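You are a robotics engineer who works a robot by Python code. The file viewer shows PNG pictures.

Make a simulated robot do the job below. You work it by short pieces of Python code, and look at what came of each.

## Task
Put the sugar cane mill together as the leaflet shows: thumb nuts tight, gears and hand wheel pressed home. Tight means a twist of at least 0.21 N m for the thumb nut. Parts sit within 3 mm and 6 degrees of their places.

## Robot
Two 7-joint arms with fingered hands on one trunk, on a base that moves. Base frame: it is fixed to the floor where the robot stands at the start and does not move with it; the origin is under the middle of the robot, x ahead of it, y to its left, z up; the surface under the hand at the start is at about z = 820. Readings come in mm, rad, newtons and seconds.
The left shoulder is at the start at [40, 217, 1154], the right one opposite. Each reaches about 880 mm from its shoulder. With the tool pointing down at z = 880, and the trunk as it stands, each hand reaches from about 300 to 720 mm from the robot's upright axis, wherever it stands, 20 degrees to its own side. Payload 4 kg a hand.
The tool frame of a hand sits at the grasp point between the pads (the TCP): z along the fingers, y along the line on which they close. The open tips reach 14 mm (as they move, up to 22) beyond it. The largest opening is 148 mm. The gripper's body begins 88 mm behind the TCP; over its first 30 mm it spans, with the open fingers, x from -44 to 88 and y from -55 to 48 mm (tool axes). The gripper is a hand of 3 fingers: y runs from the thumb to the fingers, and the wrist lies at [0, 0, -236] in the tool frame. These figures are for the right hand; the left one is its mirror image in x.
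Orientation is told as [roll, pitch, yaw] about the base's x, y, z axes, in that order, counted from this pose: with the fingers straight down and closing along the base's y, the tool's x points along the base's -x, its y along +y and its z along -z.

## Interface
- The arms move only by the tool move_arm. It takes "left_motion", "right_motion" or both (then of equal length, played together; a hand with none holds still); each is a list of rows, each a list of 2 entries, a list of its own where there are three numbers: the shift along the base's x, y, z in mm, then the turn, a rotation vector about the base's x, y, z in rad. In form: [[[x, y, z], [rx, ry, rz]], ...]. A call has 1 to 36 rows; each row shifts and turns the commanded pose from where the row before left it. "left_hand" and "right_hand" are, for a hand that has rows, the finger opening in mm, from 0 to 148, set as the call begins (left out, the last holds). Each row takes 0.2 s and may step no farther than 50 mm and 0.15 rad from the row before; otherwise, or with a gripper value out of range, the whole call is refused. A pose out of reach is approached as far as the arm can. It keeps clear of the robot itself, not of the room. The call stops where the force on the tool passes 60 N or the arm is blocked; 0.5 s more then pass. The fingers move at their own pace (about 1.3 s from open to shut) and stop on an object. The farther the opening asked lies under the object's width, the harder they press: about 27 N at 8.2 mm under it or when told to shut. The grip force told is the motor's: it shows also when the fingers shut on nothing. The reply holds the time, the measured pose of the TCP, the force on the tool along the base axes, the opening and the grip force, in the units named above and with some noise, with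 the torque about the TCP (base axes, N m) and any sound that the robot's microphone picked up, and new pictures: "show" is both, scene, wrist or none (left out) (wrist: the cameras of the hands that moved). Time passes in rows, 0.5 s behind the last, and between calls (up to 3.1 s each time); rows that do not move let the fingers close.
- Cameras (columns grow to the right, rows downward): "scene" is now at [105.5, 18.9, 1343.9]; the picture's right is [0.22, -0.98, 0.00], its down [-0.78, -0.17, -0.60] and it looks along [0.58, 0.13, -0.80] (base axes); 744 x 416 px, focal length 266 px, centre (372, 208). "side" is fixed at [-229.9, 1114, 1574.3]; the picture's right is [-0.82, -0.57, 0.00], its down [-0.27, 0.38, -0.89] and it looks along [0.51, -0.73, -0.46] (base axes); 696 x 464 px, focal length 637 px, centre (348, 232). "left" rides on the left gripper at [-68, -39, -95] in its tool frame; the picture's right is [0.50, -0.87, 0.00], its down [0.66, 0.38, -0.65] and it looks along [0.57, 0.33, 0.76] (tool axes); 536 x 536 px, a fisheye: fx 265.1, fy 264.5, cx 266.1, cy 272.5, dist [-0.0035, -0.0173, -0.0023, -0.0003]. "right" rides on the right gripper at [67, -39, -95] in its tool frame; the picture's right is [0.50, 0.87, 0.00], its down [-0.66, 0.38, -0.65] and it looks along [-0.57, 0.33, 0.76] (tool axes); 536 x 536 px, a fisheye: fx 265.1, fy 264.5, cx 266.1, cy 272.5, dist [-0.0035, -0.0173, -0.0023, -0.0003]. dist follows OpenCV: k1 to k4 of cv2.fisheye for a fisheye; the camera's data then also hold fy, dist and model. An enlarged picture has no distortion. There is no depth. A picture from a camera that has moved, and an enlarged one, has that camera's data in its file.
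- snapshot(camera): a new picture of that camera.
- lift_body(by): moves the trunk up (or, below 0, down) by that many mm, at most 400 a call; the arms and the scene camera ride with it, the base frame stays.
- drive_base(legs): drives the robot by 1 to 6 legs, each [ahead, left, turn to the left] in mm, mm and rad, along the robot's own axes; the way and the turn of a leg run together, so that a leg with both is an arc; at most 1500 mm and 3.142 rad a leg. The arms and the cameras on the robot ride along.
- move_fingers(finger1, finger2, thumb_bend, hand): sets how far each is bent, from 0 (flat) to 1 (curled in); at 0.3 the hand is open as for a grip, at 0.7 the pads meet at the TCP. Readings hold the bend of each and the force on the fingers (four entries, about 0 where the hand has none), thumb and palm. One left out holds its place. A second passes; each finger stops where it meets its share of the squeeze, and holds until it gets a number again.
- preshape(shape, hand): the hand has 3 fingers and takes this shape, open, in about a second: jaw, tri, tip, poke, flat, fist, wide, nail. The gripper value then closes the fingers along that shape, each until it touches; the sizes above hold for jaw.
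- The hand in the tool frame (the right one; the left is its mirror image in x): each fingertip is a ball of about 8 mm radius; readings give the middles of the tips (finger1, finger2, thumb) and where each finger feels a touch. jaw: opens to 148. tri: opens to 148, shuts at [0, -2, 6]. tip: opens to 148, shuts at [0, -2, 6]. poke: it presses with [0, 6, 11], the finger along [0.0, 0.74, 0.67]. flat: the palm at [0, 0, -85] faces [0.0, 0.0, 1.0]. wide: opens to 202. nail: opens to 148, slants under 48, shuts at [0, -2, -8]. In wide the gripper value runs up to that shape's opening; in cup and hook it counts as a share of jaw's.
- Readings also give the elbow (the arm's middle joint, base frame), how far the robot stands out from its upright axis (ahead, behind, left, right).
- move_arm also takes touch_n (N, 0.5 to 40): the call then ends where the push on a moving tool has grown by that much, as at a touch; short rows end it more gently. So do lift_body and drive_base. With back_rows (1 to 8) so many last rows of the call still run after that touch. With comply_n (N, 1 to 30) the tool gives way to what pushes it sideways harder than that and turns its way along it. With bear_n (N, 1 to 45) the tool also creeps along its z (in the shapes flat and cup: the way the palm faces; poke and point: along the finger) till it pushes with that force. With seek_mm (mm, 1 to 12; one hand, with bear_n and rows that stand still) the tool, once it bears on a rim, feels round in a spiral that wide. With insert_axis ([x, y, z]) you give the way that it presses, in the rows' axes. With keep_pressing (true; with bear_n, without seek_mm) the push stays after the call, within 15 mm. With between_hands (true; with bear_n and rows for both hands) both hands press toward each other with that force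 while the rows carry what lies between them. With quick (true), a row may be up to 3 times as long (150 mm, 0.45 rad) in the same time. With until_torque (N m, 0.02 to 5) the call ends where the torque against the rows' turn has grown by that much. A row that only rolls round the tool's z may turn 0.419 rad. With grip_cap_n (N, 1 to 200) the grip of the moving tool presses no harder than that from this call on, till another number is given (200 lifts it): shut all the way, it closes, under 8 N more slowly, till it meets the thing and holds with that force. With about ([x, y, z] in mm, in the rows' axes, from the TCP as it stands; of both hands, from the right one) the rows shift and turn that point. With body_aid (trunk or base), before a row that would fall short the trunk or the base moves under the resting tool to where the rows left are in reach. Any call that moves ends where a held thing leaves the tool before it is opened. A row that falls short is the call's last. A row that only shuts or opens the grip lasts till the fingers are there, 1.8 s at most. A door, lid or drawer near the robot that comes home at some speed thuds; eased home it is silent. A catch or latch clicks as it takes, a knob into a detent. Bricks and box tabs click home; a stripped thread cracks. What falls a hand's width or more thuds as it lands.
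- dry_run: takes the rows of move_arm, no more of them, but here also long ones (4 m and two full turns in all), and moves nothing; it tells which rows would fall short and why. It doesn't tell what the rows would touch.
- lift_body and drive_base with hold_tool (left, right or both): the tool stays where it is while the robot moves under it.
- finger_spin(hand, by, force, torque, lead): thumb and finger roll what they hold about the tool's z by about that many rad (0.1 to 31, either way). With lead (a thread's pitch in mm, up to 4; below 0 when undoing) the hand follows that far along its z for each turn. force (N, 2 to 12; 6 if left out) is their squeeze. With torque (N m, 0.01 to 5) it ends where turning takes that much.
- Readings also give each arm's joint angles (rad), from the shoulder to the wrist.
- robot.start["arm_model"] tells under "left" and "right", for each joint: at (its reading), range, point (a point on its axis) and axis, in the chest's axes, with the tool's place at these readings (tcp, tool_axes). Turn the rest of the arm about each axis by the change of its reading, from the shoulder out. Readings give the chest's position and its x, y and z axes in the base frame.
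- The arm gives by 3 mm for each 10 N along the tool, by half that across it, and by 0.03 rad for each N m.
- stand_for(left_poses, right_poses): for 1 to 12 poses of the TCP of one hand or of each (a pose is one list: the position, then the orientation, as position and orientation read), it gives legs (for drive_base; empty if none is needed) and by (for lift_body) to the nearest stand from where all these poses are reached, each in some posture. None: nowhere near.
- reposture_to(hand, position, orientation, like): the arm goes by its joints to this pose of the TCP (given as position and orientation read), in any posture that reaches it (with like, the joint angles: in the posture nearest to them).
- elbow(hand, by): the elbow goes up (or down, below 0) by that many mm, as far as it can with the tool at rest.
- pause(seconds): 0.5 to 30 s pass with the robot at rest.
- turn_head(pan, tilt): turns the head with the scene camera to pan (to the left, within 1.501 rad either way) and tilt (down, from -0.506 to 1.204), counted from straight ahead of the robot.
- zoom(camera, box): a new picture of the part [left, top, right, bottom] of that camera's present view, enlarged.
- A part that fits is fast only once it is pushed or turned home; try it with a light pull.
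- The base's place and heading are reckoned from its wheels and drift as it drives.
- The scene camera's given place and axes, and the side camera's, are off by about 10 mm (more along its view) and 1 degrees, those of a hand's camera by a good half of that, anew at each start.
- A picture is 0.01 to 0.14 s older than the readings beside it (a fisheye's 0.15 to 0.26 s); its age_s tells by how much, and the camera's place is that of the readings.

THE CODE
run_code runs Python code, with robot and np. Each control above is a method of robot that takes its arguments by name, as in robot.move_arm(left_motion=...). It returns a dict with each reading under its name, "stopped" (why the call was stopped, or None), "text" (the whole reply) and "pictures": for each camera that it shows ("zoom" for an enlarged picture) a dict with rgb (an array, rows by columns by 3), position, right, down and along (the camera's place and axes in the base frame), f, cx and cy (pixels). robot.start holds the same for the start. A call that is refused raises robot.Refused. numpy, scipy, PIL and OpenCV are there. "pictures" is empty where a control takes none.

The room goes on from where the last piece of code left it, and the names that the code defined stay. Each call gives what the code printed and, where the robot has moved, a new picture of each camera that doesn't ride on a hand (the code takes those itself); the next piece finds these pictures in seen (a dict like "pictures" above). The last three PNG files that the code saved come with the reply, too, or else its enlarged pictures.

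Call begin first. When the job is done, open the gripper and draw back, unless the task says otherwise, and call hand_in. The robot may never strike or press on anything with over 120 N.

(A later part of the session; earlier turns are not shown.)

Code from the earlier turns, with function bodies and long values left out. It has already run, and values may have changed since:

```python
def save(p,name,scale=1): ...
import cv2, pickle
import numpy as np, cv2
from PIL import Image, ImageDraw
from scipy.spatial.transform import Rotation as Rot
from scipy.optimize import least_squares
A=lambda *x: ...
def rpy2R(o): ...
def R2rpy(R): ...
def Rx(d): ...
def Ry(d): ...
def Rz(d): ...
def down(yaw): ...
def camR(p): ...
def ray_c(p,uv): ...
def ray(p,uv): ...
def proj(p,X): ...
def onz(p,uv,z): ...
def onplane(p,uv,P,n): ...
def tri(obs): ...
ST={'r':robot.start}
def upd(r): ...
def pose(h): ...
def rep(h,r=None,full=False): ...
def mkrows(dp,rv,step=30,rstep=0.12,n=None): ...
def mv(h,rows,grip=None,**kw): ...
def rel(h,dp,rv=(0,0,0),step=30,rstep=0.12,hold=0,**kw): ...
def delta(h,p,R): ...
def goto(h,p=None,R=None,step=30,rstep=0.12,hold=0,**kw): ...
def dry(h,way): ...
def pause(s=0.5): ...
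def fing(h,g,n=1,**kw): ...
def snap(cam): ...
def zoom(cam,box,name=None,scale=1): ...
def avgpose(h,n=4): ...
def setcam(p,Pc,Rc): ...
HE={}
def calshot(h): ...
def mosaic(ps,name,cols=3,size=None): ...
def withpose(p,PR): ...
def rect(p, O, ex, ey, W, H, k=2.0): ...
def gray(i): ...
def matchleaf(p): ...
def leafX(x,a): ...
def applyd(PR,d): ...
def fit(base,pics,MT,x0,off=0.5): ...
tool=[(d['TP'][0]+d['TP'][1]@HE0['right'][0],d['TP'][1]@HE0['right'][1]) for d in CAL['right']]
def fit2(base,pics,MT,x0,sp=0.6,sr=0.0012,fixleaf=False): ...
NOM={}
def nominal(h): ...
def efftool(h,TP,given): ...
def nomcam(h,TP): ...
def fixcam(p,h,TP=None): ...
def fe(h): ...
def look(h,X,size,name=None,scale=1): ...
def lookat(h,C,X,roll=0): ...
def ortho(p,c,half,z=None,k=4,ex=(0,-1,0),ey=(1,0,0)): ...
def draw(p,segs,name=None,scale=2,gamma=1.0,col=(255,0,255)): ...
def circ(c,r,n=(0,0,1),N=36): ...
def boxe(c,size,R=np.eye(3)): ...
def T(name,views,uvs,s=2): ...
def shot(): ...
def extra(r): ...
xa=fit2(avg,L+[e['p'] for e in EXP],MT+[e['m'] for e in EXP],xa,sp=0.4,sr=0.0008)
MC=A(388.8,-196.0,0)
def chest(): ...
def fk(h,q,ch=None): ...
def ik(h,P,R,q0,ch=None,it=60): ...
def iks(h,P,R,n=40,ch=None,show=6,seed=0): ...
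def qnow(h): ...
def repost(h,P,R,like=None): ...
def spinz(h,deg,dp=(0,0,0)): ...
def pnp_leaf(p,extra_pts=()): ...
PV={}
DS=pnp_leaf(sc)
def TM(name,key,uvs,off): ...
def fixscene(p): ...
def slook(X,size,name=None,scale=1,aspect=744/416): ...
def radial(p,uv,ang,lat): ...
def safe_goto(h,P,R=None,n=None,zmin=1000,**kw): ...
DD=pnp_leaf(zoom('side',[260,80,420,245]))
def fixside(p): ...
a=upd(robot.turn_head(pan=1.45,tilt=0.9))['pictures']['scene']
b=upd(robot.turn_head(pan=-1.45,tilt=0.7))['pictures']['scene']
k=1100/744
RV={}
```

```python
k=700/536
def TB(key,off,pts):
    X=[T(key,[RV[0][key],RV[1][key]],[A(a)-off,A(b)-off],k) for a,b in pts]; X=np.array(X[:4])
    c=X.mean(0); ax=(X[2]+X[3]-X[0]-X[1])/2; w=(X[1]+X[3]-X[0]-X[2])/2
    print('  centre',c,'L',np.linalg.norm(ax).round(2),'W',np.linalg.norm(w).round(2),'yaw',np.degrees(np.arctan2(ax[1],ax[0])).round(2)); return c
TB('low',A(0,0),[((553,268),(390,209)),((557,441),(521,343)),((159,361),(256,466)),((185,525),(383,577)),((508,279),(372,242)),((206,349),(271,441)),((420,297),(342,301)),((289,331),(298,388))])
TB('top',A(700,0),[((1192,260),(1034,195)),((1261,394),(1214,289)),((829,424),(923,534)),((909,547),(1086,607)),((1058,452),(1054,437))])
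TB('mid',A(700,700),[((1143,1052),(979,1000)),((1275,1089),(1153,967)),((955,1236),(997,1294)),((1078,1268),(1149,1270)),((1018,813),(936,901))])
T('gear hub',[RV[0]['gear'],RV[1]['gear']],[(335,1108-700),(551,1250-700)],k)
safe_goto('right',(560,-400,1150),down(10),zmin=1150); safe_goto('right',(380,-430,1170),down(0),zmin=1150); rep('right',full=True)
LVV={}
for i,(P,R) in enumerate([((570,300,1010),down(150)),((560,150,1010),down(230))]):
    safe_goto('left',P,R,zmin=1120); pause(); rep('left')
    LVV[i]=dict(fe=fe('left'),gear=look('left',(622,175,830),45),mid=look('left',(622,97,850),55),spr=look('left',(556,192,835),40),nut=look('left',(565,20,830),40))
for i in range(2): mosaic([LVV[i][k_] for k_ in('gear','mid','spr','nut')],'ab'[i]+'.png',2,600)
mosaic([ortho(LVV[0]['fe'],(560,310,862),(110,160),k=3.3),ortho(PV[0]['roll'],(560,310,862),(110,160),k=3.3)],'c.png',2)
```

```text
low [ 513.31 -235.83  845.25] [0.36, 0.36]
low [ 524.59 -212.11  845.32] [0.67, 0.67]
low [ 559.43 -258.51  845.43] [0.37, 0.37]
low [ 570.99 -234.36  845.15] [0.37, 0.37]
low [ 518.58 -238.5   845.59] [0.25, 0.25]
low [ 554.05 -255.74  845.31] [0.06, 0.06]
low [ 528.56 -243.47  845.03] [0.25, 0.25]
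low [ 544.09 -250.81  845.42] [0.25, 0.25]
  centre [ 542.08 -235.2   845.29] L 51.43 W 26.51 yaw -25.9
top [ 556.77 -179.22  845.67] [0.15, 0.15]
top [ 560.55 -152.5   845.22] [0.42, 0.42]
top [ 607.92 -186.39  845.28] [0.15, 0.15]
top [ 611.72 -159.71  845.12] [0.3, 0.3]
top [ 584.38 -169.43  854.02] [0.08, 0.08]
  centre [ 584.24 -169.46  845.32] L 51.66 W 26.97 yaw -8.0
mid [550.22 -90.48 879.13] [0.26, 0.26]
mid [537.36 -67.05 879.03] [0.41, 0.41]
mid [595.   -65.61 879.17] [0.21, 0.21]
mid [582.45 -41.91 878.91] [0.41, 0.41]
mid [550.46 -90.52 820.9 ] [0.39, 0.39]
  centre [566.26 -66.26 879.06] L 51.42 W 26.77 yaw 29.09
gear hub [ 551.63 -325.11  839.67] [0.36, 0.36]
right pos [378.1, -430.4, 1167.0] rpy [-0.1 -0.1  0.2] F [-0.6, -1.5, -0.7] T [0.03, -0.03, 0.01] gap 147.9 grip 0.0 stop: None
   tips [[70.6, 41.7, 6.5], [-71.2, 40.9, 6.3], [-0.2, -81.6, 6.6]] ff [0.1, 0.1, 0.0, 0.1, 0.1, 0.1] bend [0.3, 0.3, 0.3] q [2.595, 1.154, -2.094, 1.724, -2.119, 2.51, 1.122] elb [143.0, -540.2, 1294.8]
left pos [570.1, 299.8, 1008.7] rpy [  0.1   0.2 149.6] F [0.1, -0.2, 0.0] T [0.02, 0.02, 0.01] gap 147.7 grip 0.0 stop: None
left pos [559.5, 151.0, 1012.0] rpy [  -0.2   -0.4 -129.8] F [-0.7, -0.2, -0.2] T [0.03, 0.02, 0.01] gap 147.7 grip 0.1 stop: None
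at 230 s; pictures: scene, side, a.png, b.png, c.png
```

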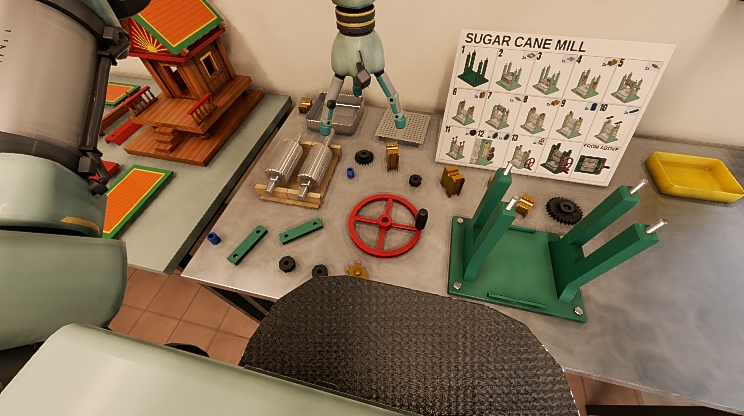

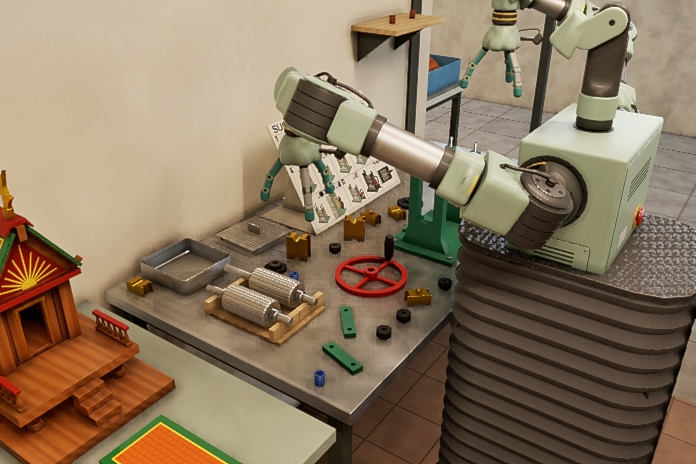

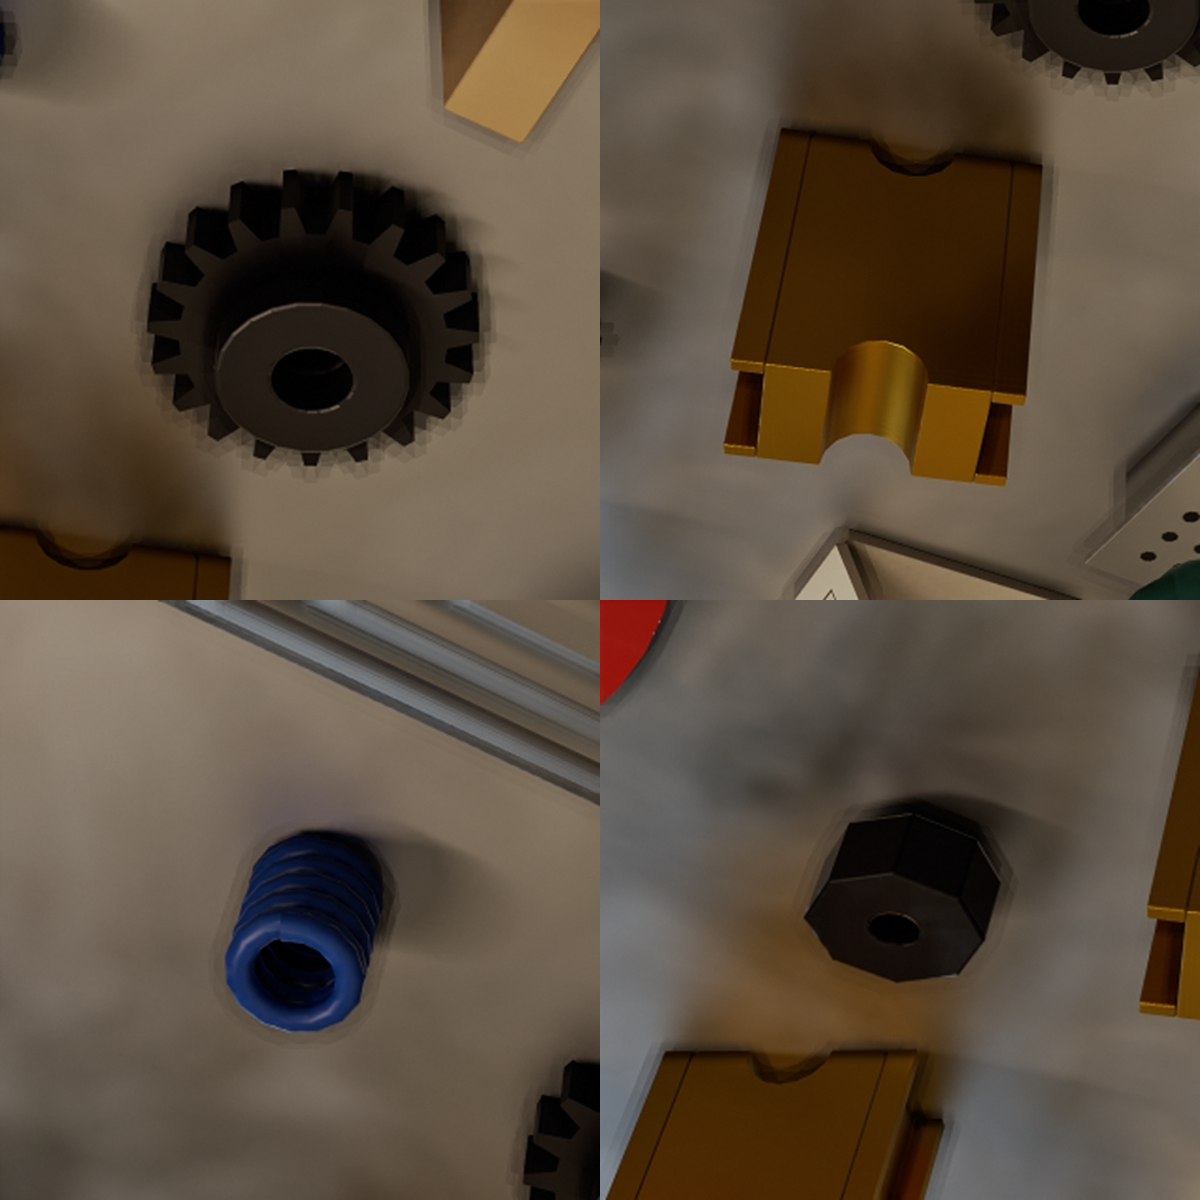

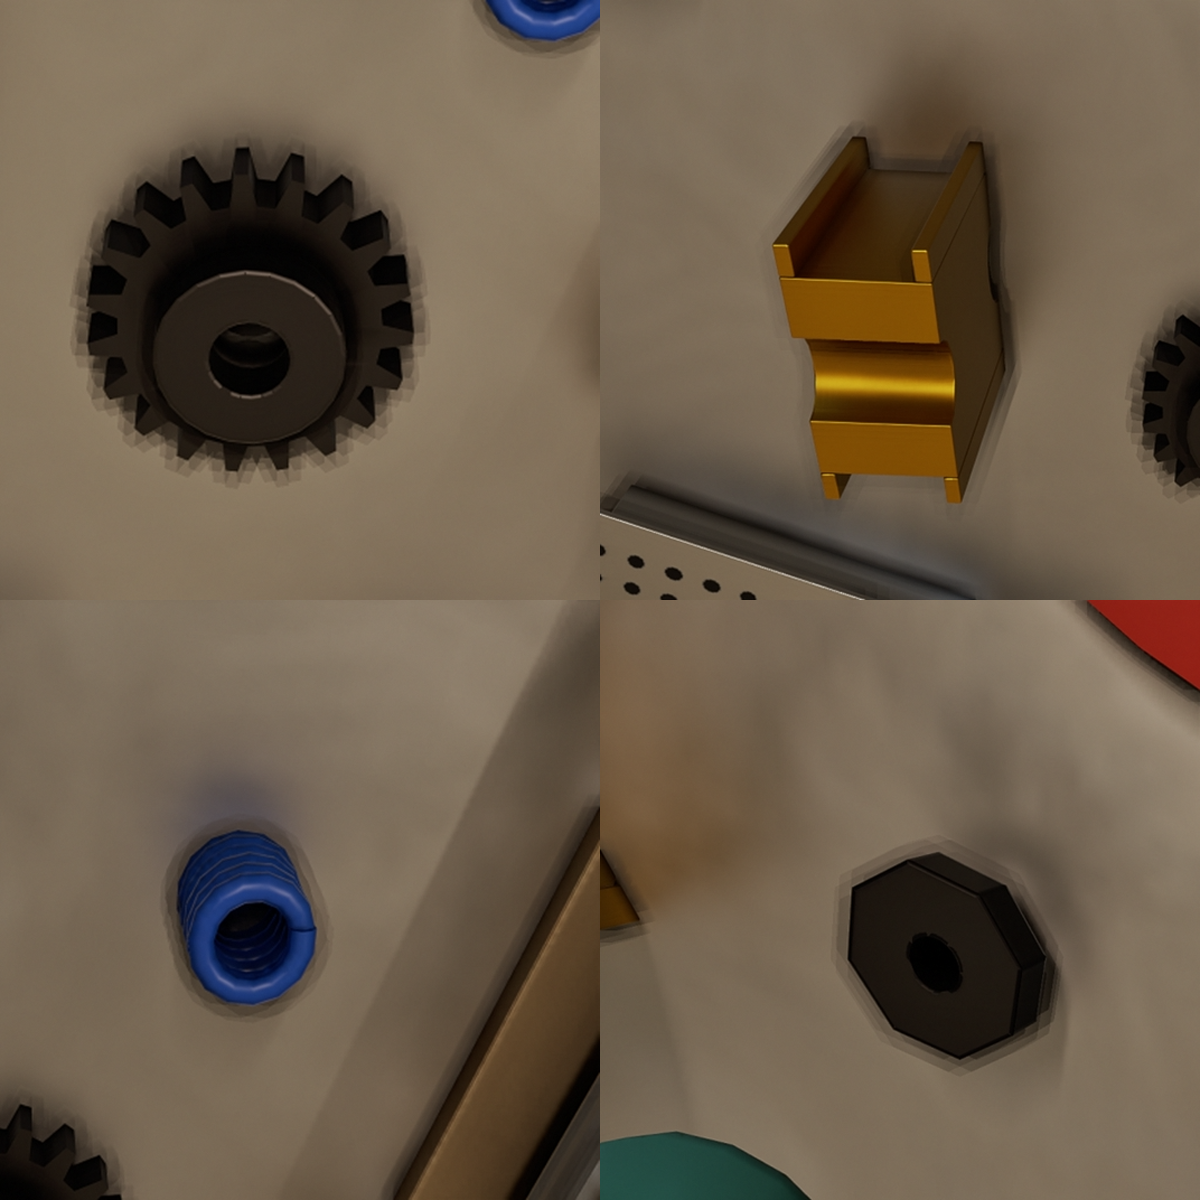

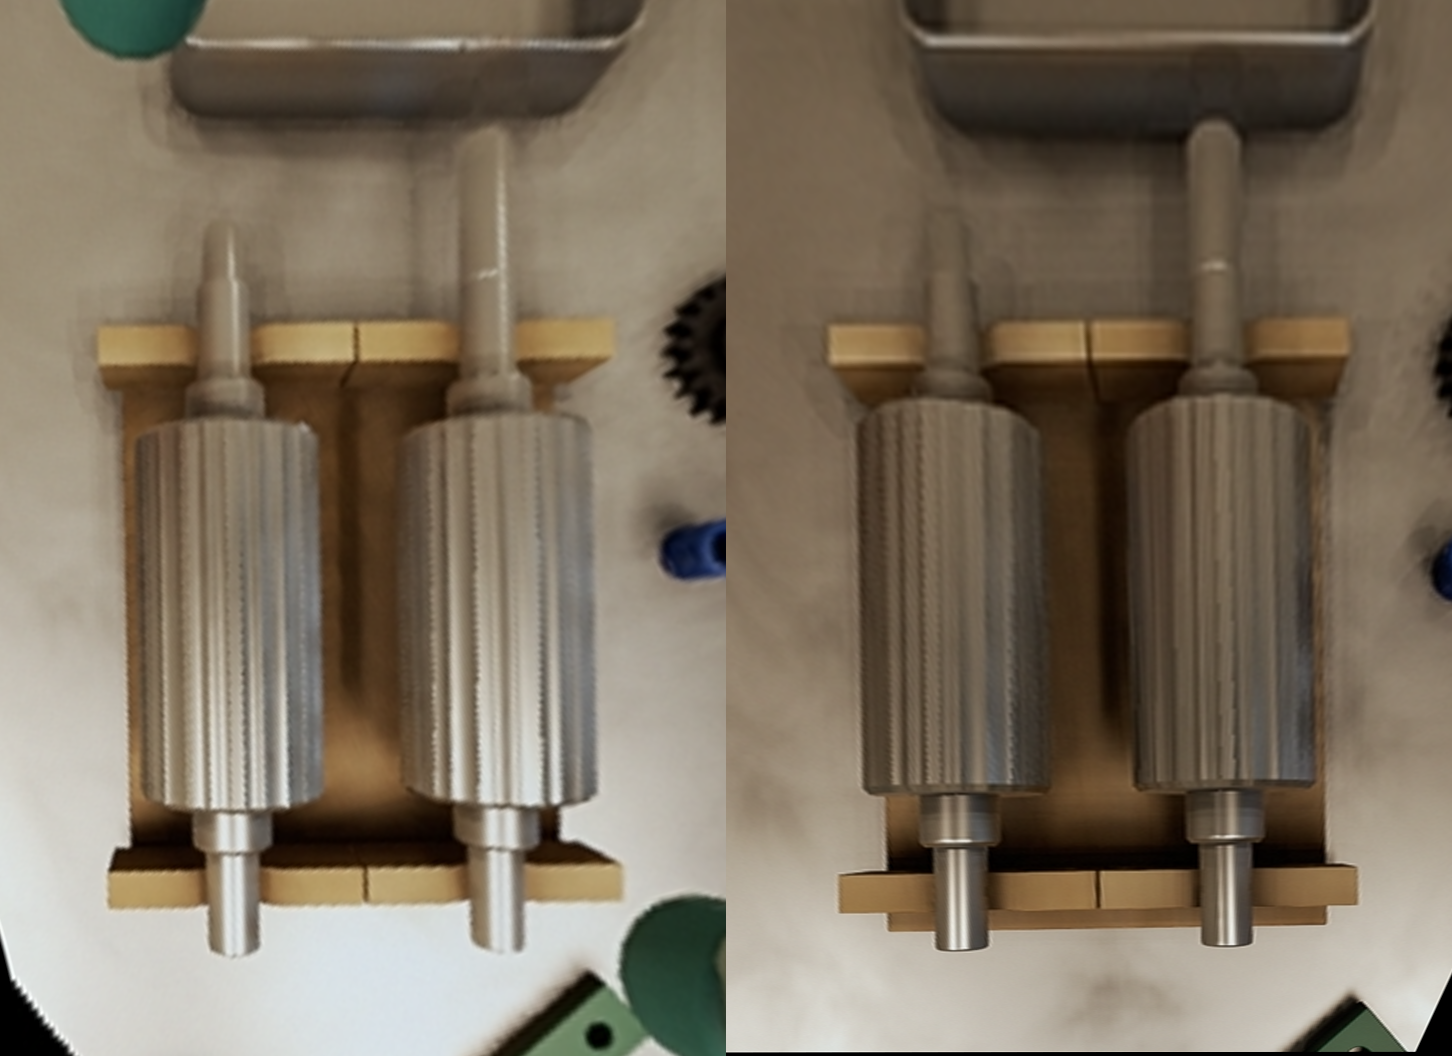

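```python
k=600/536
def TL(key,off,a,b): return T(key,[LVV[0][key],LVV[1][key]],[A(a)-off,A(b)-off],k)
g=TL('gear',A(0,0),(312,380),(249,359)); sp=TL('spr',A(0,600),(294,972),(252,942)); nt=TL('nut',A(600,600),(894,928),(934,962))
X=np.array([TL('mid',A(600,0),a,b) for a,b in [((731,359),(929,251)),((724,453),(773,245)),((1025,394),(961,501)),((1005,485),(825,501))]])
ax=(X[2]+X[3]-X[0]-X[1])/2; print(X.mean(0),np.degrees(np.arctan2(ax[1],ax[0])))
mosaic([ortho(LVV[1]['gear'],g,32,k=9),ortho(LVV[1]['spr'],sp,32,k=9),ortho(LVV[1]['nut'],nt,32,k=9),ortho(RV[0]['gear'],(551.6,-325.1,839.7),48,k=6)],'a.png',2)
lib6=r'''
WT={'R':np.eye(3),'t':np.zeros(3)}   # world = R*odom + t
def toW(P): return WT['R']@A(P)+WT['t']
def toO(P): return WT['R'].T@(A(P)-WT['t'])
def wpic(p):
    return setcam(p,toW(p['position']),WT['R']@camR(p))
def upd(r):
    if 'right_position' in r: ST['r']=r
    return r
def pose(h):
    r=ST['r']; return toW(r[h+'_position']), WT['R']@rpy2R(r[h+'_orientation'])
def elb(h): return toW(ST['r'][h+'_elbow'])
def chest():
    r=ST['r']; return toW(r['chest position']),WT['R']@A(r['chest axes']).T
def base():
    x,y,th=ST['r']['robot x, y, heading']; P=toW((x,y,0)); return P[0],P[1],th+np.arctan2(WT['R'][1,0],WT['R'][0,0])
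def rep(h,r=None,full=False):
    r=r or ST['r']; P,R=pose(h)
    print(h,'pos',P.round(1),'z',R[:,2],'x',R[:,0],'F',r.get(h+'_mean force',r[h+'_force']),'T',r[h+'_torque'],'gap',r[h+'_finger_gap'],'grip',r[h+'_grip_force'],'stop:',r['stopped'])
    if full: print('   tips',r[h+'_fingertips'],'ff',r[h+'_finger forces'],'bend',r[h+'_bend'],'q',r[h+'_joint angles'],'elb',elb(h).round(0))
def orows(rows): return [[[float(x) for x in WT['R'].T@A(a)],[float(x) for x in WT['R'].T@A(b)]] for a,b in rows]
def mv(h,rows,grip=None,**kw):
    if grip is not None: kw[h+'_hand']=float(grip)
    for k in ('about','insert_axis'):
        if k in kw: kw[k]=[float(x) for x in WT['R'].T@A(kw[k])]
    rows=orows(rows)
    for i in range(0,len(rows),36):
        r=upd(robot.move_arm(**{h+'_motion':rows[i:i+36]},**kw)); extra(r)
        if r['stopped'] or 'out of reach' in r['text']: break
    return r
def dry(h,way):
    p0,Ra=pose(h); rows=[]
    for p,R in way:
        p=p0 if p is None else A(p); R=Ra if R is None else R
        rows.append([p-p0,Rot.from_matrix(R@Ra.T).as_rotvec()]); p0,Ra=p,R
    r=robot.dry_run(**{h+'_motion':orows(rows)}); print('dry:',r['text'].split('\n')[0]); return r
def snap(cam): return wpic(robot.snapshot(camera=cam)['pictures'][cam])
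def zoom(cam,box,name=None,scale=1):
    p=wpic(robot.zoom(camera=cam,box=[float(b) for b in box])['pictures']['zoom']); p['cam']=cam
    if name: save(p,name,scale)
    return p
def repost(h,P,R,like=None):
    kw={} if like is None else {'like':[float(x) for x in like]}
    r=upd(robot.reposture_to(hand=h,position=[float(x) for x in toO(P)],orientation=[float(x) for x in R2rpy(WT['R'].T@R)],**kw)); extra(r); return r
def drive_to(x,y,th=None,**kw):
    """straight shift (no turn) or turn on the spot"""
    bx,by,bt=base(); d=Rz(-np.degrees(bt))@A(x-bx,y-by,0); legs=[]
    if np.linalg.norm(d)>2: legs.append([float(d[0]),float(d[1]),0.0])
    if th is not None and abs(np.radians(th)-bt)>0.005: legs.append([0.0,0.0,float(np.radians(th)-bt)])
    r=upd(robot.drive_base(legs=legs,**kw)); extra(r); b=base(); print('base',round(b[0],1),round(b[1],1),round(np.degrees(b[2]),2),r['stopped']); return r
def planar(d,c):
    R=Rot.from_rotvec([0,0,d[2]]).as_matrix(); return R, A(c)-R@A(c)+A(d[0],d[1],0)
def reloc(pics,apply=True,pts=()):
    ms=[matchleaf(p) for p in pics]; c=A(550,-200,0); n=len(pics)
    def res(x):
        R,t=planar(x,c); o=[]
        for i,(p,(a,uv)) in enumerate(zip(pics,ms)):
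            d=x[3+6*i:9+6*i]; ix=np.linspace(0,len(a)-1,150).astype(int)
            q=withpose(p,(R@p['position']+t+d[:3],Rot.from_rotvec(d[3:]).as_matrix()@R@camR(p)))
            o+= [((proj(q,leafX(xa,a[ix]))-uv[ix]-0.5)/0.3).ravel(),d[:3]/0.4,d[3:]/0.0008]
        return np.concatenate(o)
    s=least_squares(res,np.zeros(3+6*n),x_scale='jac'); R,t=planar(s.x,c)
    print('reloc',[len(m[0]) for m in ms],'d',s.x[:2],'yaw',np.degrees(s.x[2]).round(3),'resid',np.abs(s.x[3:].reshape(n,6)[:,:3]).max(0))
    if apply: WT['t']=R@WT['t']+t; WT['R']=R@WT['R']
def refine(h,P,R=None,tol=0.6,n=4,**kw):
    for i in range(n):
        pause(); Pe,Re=tool(h); dp=A(P)-Pe; rv=np.zeros(3) if R is None else Rot.from_matrix(R@Re.T).as_rotvec()
        if np.linalg.norm(dp)<tol and np.linalg.norm(rv)<0.005: break
        r=rel(h,dp,rv,step=10,**kw)
        if r['stopped']: break
    else:
        pause(); Pe,Re=tool(h); dp=A(P)-Pe
    print('   refine',i,dp,np.degrees(rv))
def tool(h):
    p=snap(h); return efftool(h,pose(h),(A(p['position']),camR(p)))
'''
open('lib6.py','w').write(lib6); exec(lib6)
def savestate(): pickle.dump(dict(HE=HE,NOM=NOM,WT=WT,xa=xa,DS=DS,DD=DD),open('state.pkl','wb'))
savestate()
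```

```text
gear [627.43 168.12 838.69] [0.21, 0.21]
spr [556.62 186.37 842.87] [0.44, 0.44]
nut [564.12  20.21 839.65] [0.23, 0.23]
mid [591.4   95.83 878.97] [0.19, 0.19]
mid [599.69  69.98 878.82] [0.19, 0.19]
mid [640.77 110.92 878.14] [0.16, 0.16]
mid [649.4   85.3  878.51] [0.48, 0.48]
[620.31  90.51 878.61] 17.063598145745154
at 230 s; pictures: a.png
```

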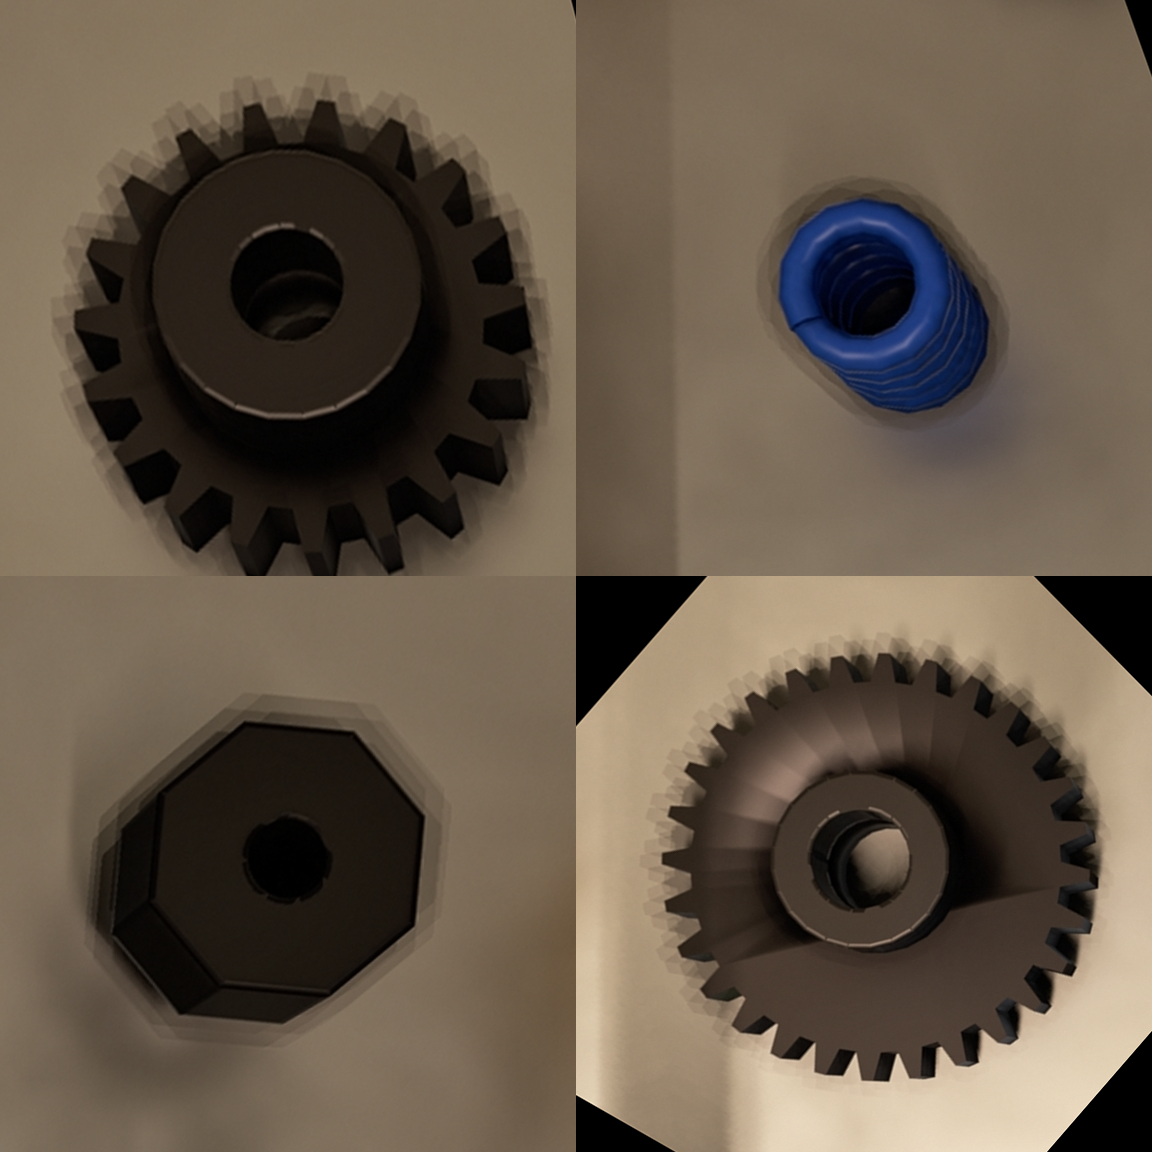

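```python
safe_goto('left',(520,200,1130),down(210),zmin=1200); safe_goto('left',(380,400,1170),down(240),zmin=1200); rep('left',full=True)
drive_to(-45,0)
drive_to(-45,0,-60)
drive_to(-20,150)
upd(robot.turn_head(pan=0.9,tilt=0.85)); rep('left',full=True); rep('right',full=True)
```

```text
left pos [ 383.1  397.9 1171.8] z [-0.    0.01 -1.  ] x [0.5  0.86 0.01] F [0.2, -0.3, 0.0] T [0.0, -0.04, 0.02] gap 147.7 grip 0.0 stop: None
   tips [[-71.7, 40.5, 6.0], [70.2, 40.2, 5.8], [0.0, -81.9, 5.9]] ff [0.0, 0.0, 0.0, 0.0, 0.0, 0.0] bend [0.3, 0.3, 0.3] q [2.656, 1.073, -2.192, 1.765, -1.923, 2.344, 2.353] elb [ 149.  525. 1320.]
base -45.4 -0.8 0.34 None
base -45.0 -3.2 -60.56 None
   >> stops so far: 1 | stopped in leg 1: the robot was blocked (the scanner: something stands in the base's way); the commanded pose is now the measured one
base -14.2 142.4 -60.62 stopped in leg 1: the robot was blocked (the scanner: something stands in the base's way); the commanded pose is now the measured one
left pos [ 519.7    2.1 1171.7] z [ 0.01  0.01 -1.  ] x [ 1.   -0.01  0.01] F [0.1, 0.6, -0.2] T [0.02, 0.02, 0.0] gap 147.7 grip 0.1 stop: None
   tips [[-71.7, 40.5, 6.0], [70.2, 40.2, 5.8], [0.0, -81.9, 5.9]] ff [0.0, 0.1, 0.0, 0.0, 0.0, 0.1] bend [0.3, 0.3, 0.3] q [2.656, 1.072, -2.194, 1.763, -1.923, 2.344, 2.351] elb [ 514.  269. 1321.]
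right pos [-206.5 -400.7 1167.2] z [-0. -0. -1.] x [-0.49  0.87  0.  ] F [-1.4, -0.1, 0.8] T [-0.01, -0.01, 0.03] gap 147.9 grip 0.1 stop: None
   tips [[70.6, 41.7, 6.5], [-71.2, 40.9, 6.3], [-0.2, -81.6, 6.6]] ff [0.0, 0.0, 0.0, 0.0, 0.0, 0.0] bend [0.3, 0.3, 0.3] q [2.594, 1.15, -2.094, 1.719, -2.117, 2.51, 1.121] elb [-419. -248. 1292.]
at 248 s; pictures: scene, side
```

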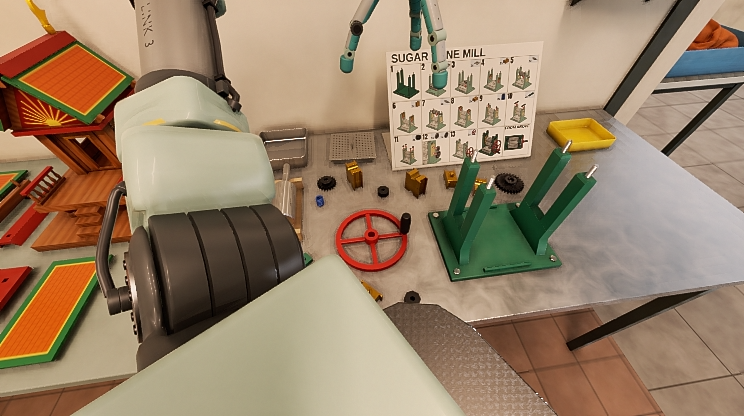

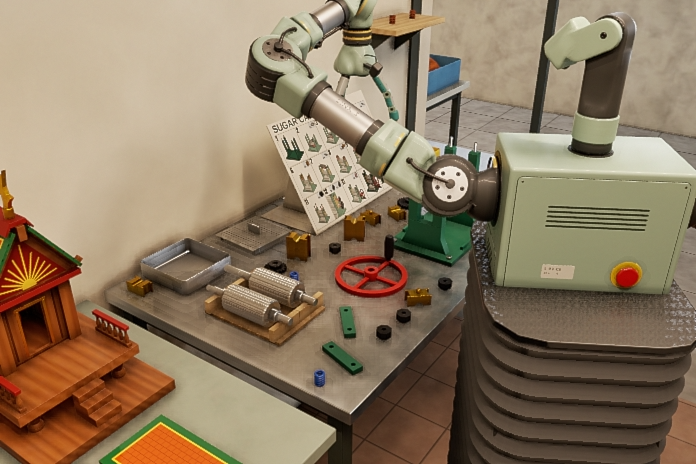

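```python
def relocL(poses):
    pics=[]
    for P,R in poses:
        safe_goto('left',P,R,zmin=1150); pause(); pics.append(look('left',(720,-230,950),190))
    reloc(pics); b=base(); print('base',b[0],b[1],np.degrees(b[2])); return pics
pics=relocL([((520,-60,1150),down(190)),((510,-140,1150),down(205)),((500,-220,1150),down(210))])
rep('left',full=True)
p=look('left',(390,-196,1000),120)
def millsegs():
    s=[]
    for sy in(-1,1):
        for sx in(-1,1):
            s+=boxe(MC+(sx*32.6,sy*84.7,(901+1034)/2),(24.2,19,133))
            s+=[circ(MC+(sx*32.7,sy*84.7,1058),3.2),circ(MC+(sx*32.7,sy*84.7,1034),4)]
    return s
draw(p,millsegs(),'a.png')
```

```text
>> stops so far: 1
   >> stops so far: 1
   >> stops so far: 1
reloc [913, 960, 966] d [0.81 5.01] yaw 0.528 resid [0.51 0.38 0.48]
base -16.519253123190968 142.2910179057087 -60.090602221612684
left pos [ 499.2 -217.  1150.7] z [ 0.  0. -1.] x [0.86 0.5  0.  ] F [-0.01, 0.25, 0.51] T [-0.03, -0.03, 0.0] gap 147.7 grip 0.0 stop: None
   tips [[-71.7, 40.5, 6.0], [70.2, 40.2, 5.8], [0.0, -81.9, 5.9]] ff [0.0, 0.0, 0.0, 0.0, 0.0, 0.0] bend [0.3, 0.3, 0.3] q [2.176, 0.55, -1.972, 1.141, -1.834, 2.147, 2.93] elb [ 471.   59. 1327.]
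at 253 s; pictures: scene, side, a.png
```

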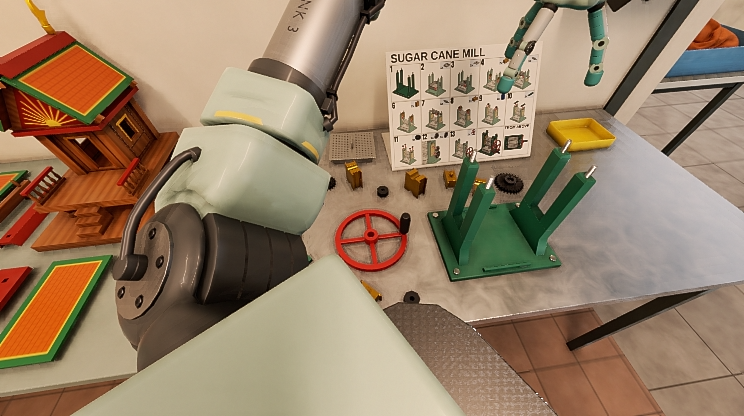

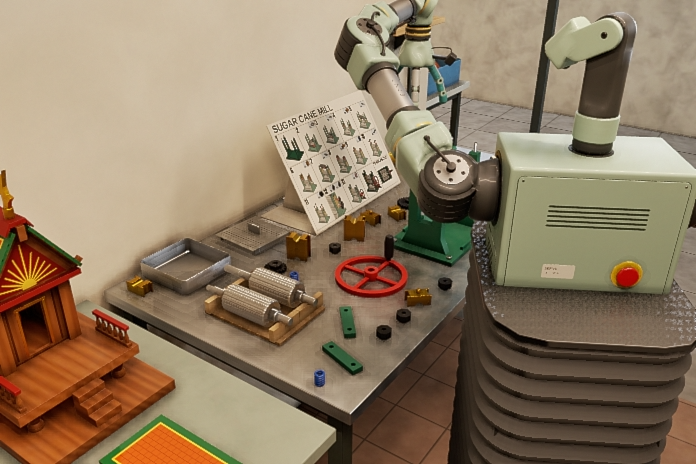

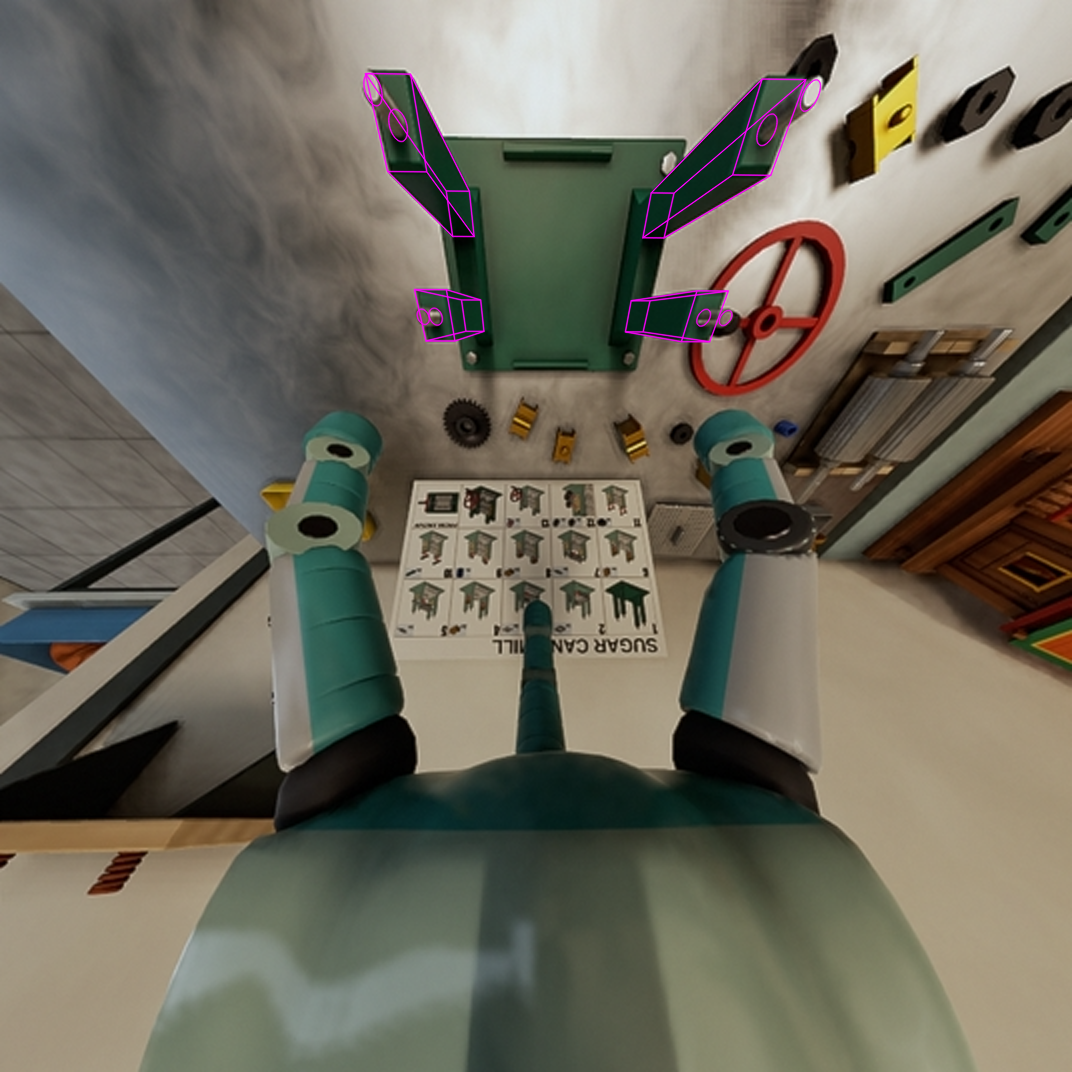

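```python
def extra(r):
    keys=('t:','left_','right_','trunk t','robot x','stands','chest','head','stops so far')
    L=[l for l in r['text'].split('\n') if (not l.startswith(keys) or 'touch' in l) and 'joints allow' not in l]
    if L: print('   >>',' | '.join(L))
way=[((550,0,1130),down(210)),((700,280,1020),down(210)),((775,295,930),down(210)),((775,295,840),down(210))]
d=dry('left',way)
if 'every row' in d['text']:
    fing('left',100)
    for P,R in way[:3]: safe_goto('left',P,R,zmin=1100)
    refine('left',(775,295.2,930),down(210)); rep('left',full=True)
    f=fe('left')
    def rrect(c,lx,ly,r=12,R=np.eye(3)):
        o=[]
        for k,(sx,sy) in enumerate([(1,1),(-1,1),(-1,-1),(1,-1)]):
            for a in np.linspace(0,90,5)+90*k: o.append(A(c)+R@A(sx*(lx/2-r)+r*np.cos(np.radians(a)),sy*(ly/2-r)+r*np.sin(np.radians(a)),0))
        return np.array(o+o[:1])
    draw(f,[rrect((782.2,295.2,860),149.2,145.2)],'a.png')
    Image.fromarray(ortho(f,(782,295,860),100,k=5)).save('b.png')
```

```text
dry: left hand would fall short: row 2, 3 (row 2: joint 1, 6 at its end (1 is at the shoulder); short by 155.0 mm and 0.0 rad; another posture of the arm reaches the last pose; with body_aid the robot looks for a place from which the rows are in reach)
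at 253 s; pictures: scene, side
```

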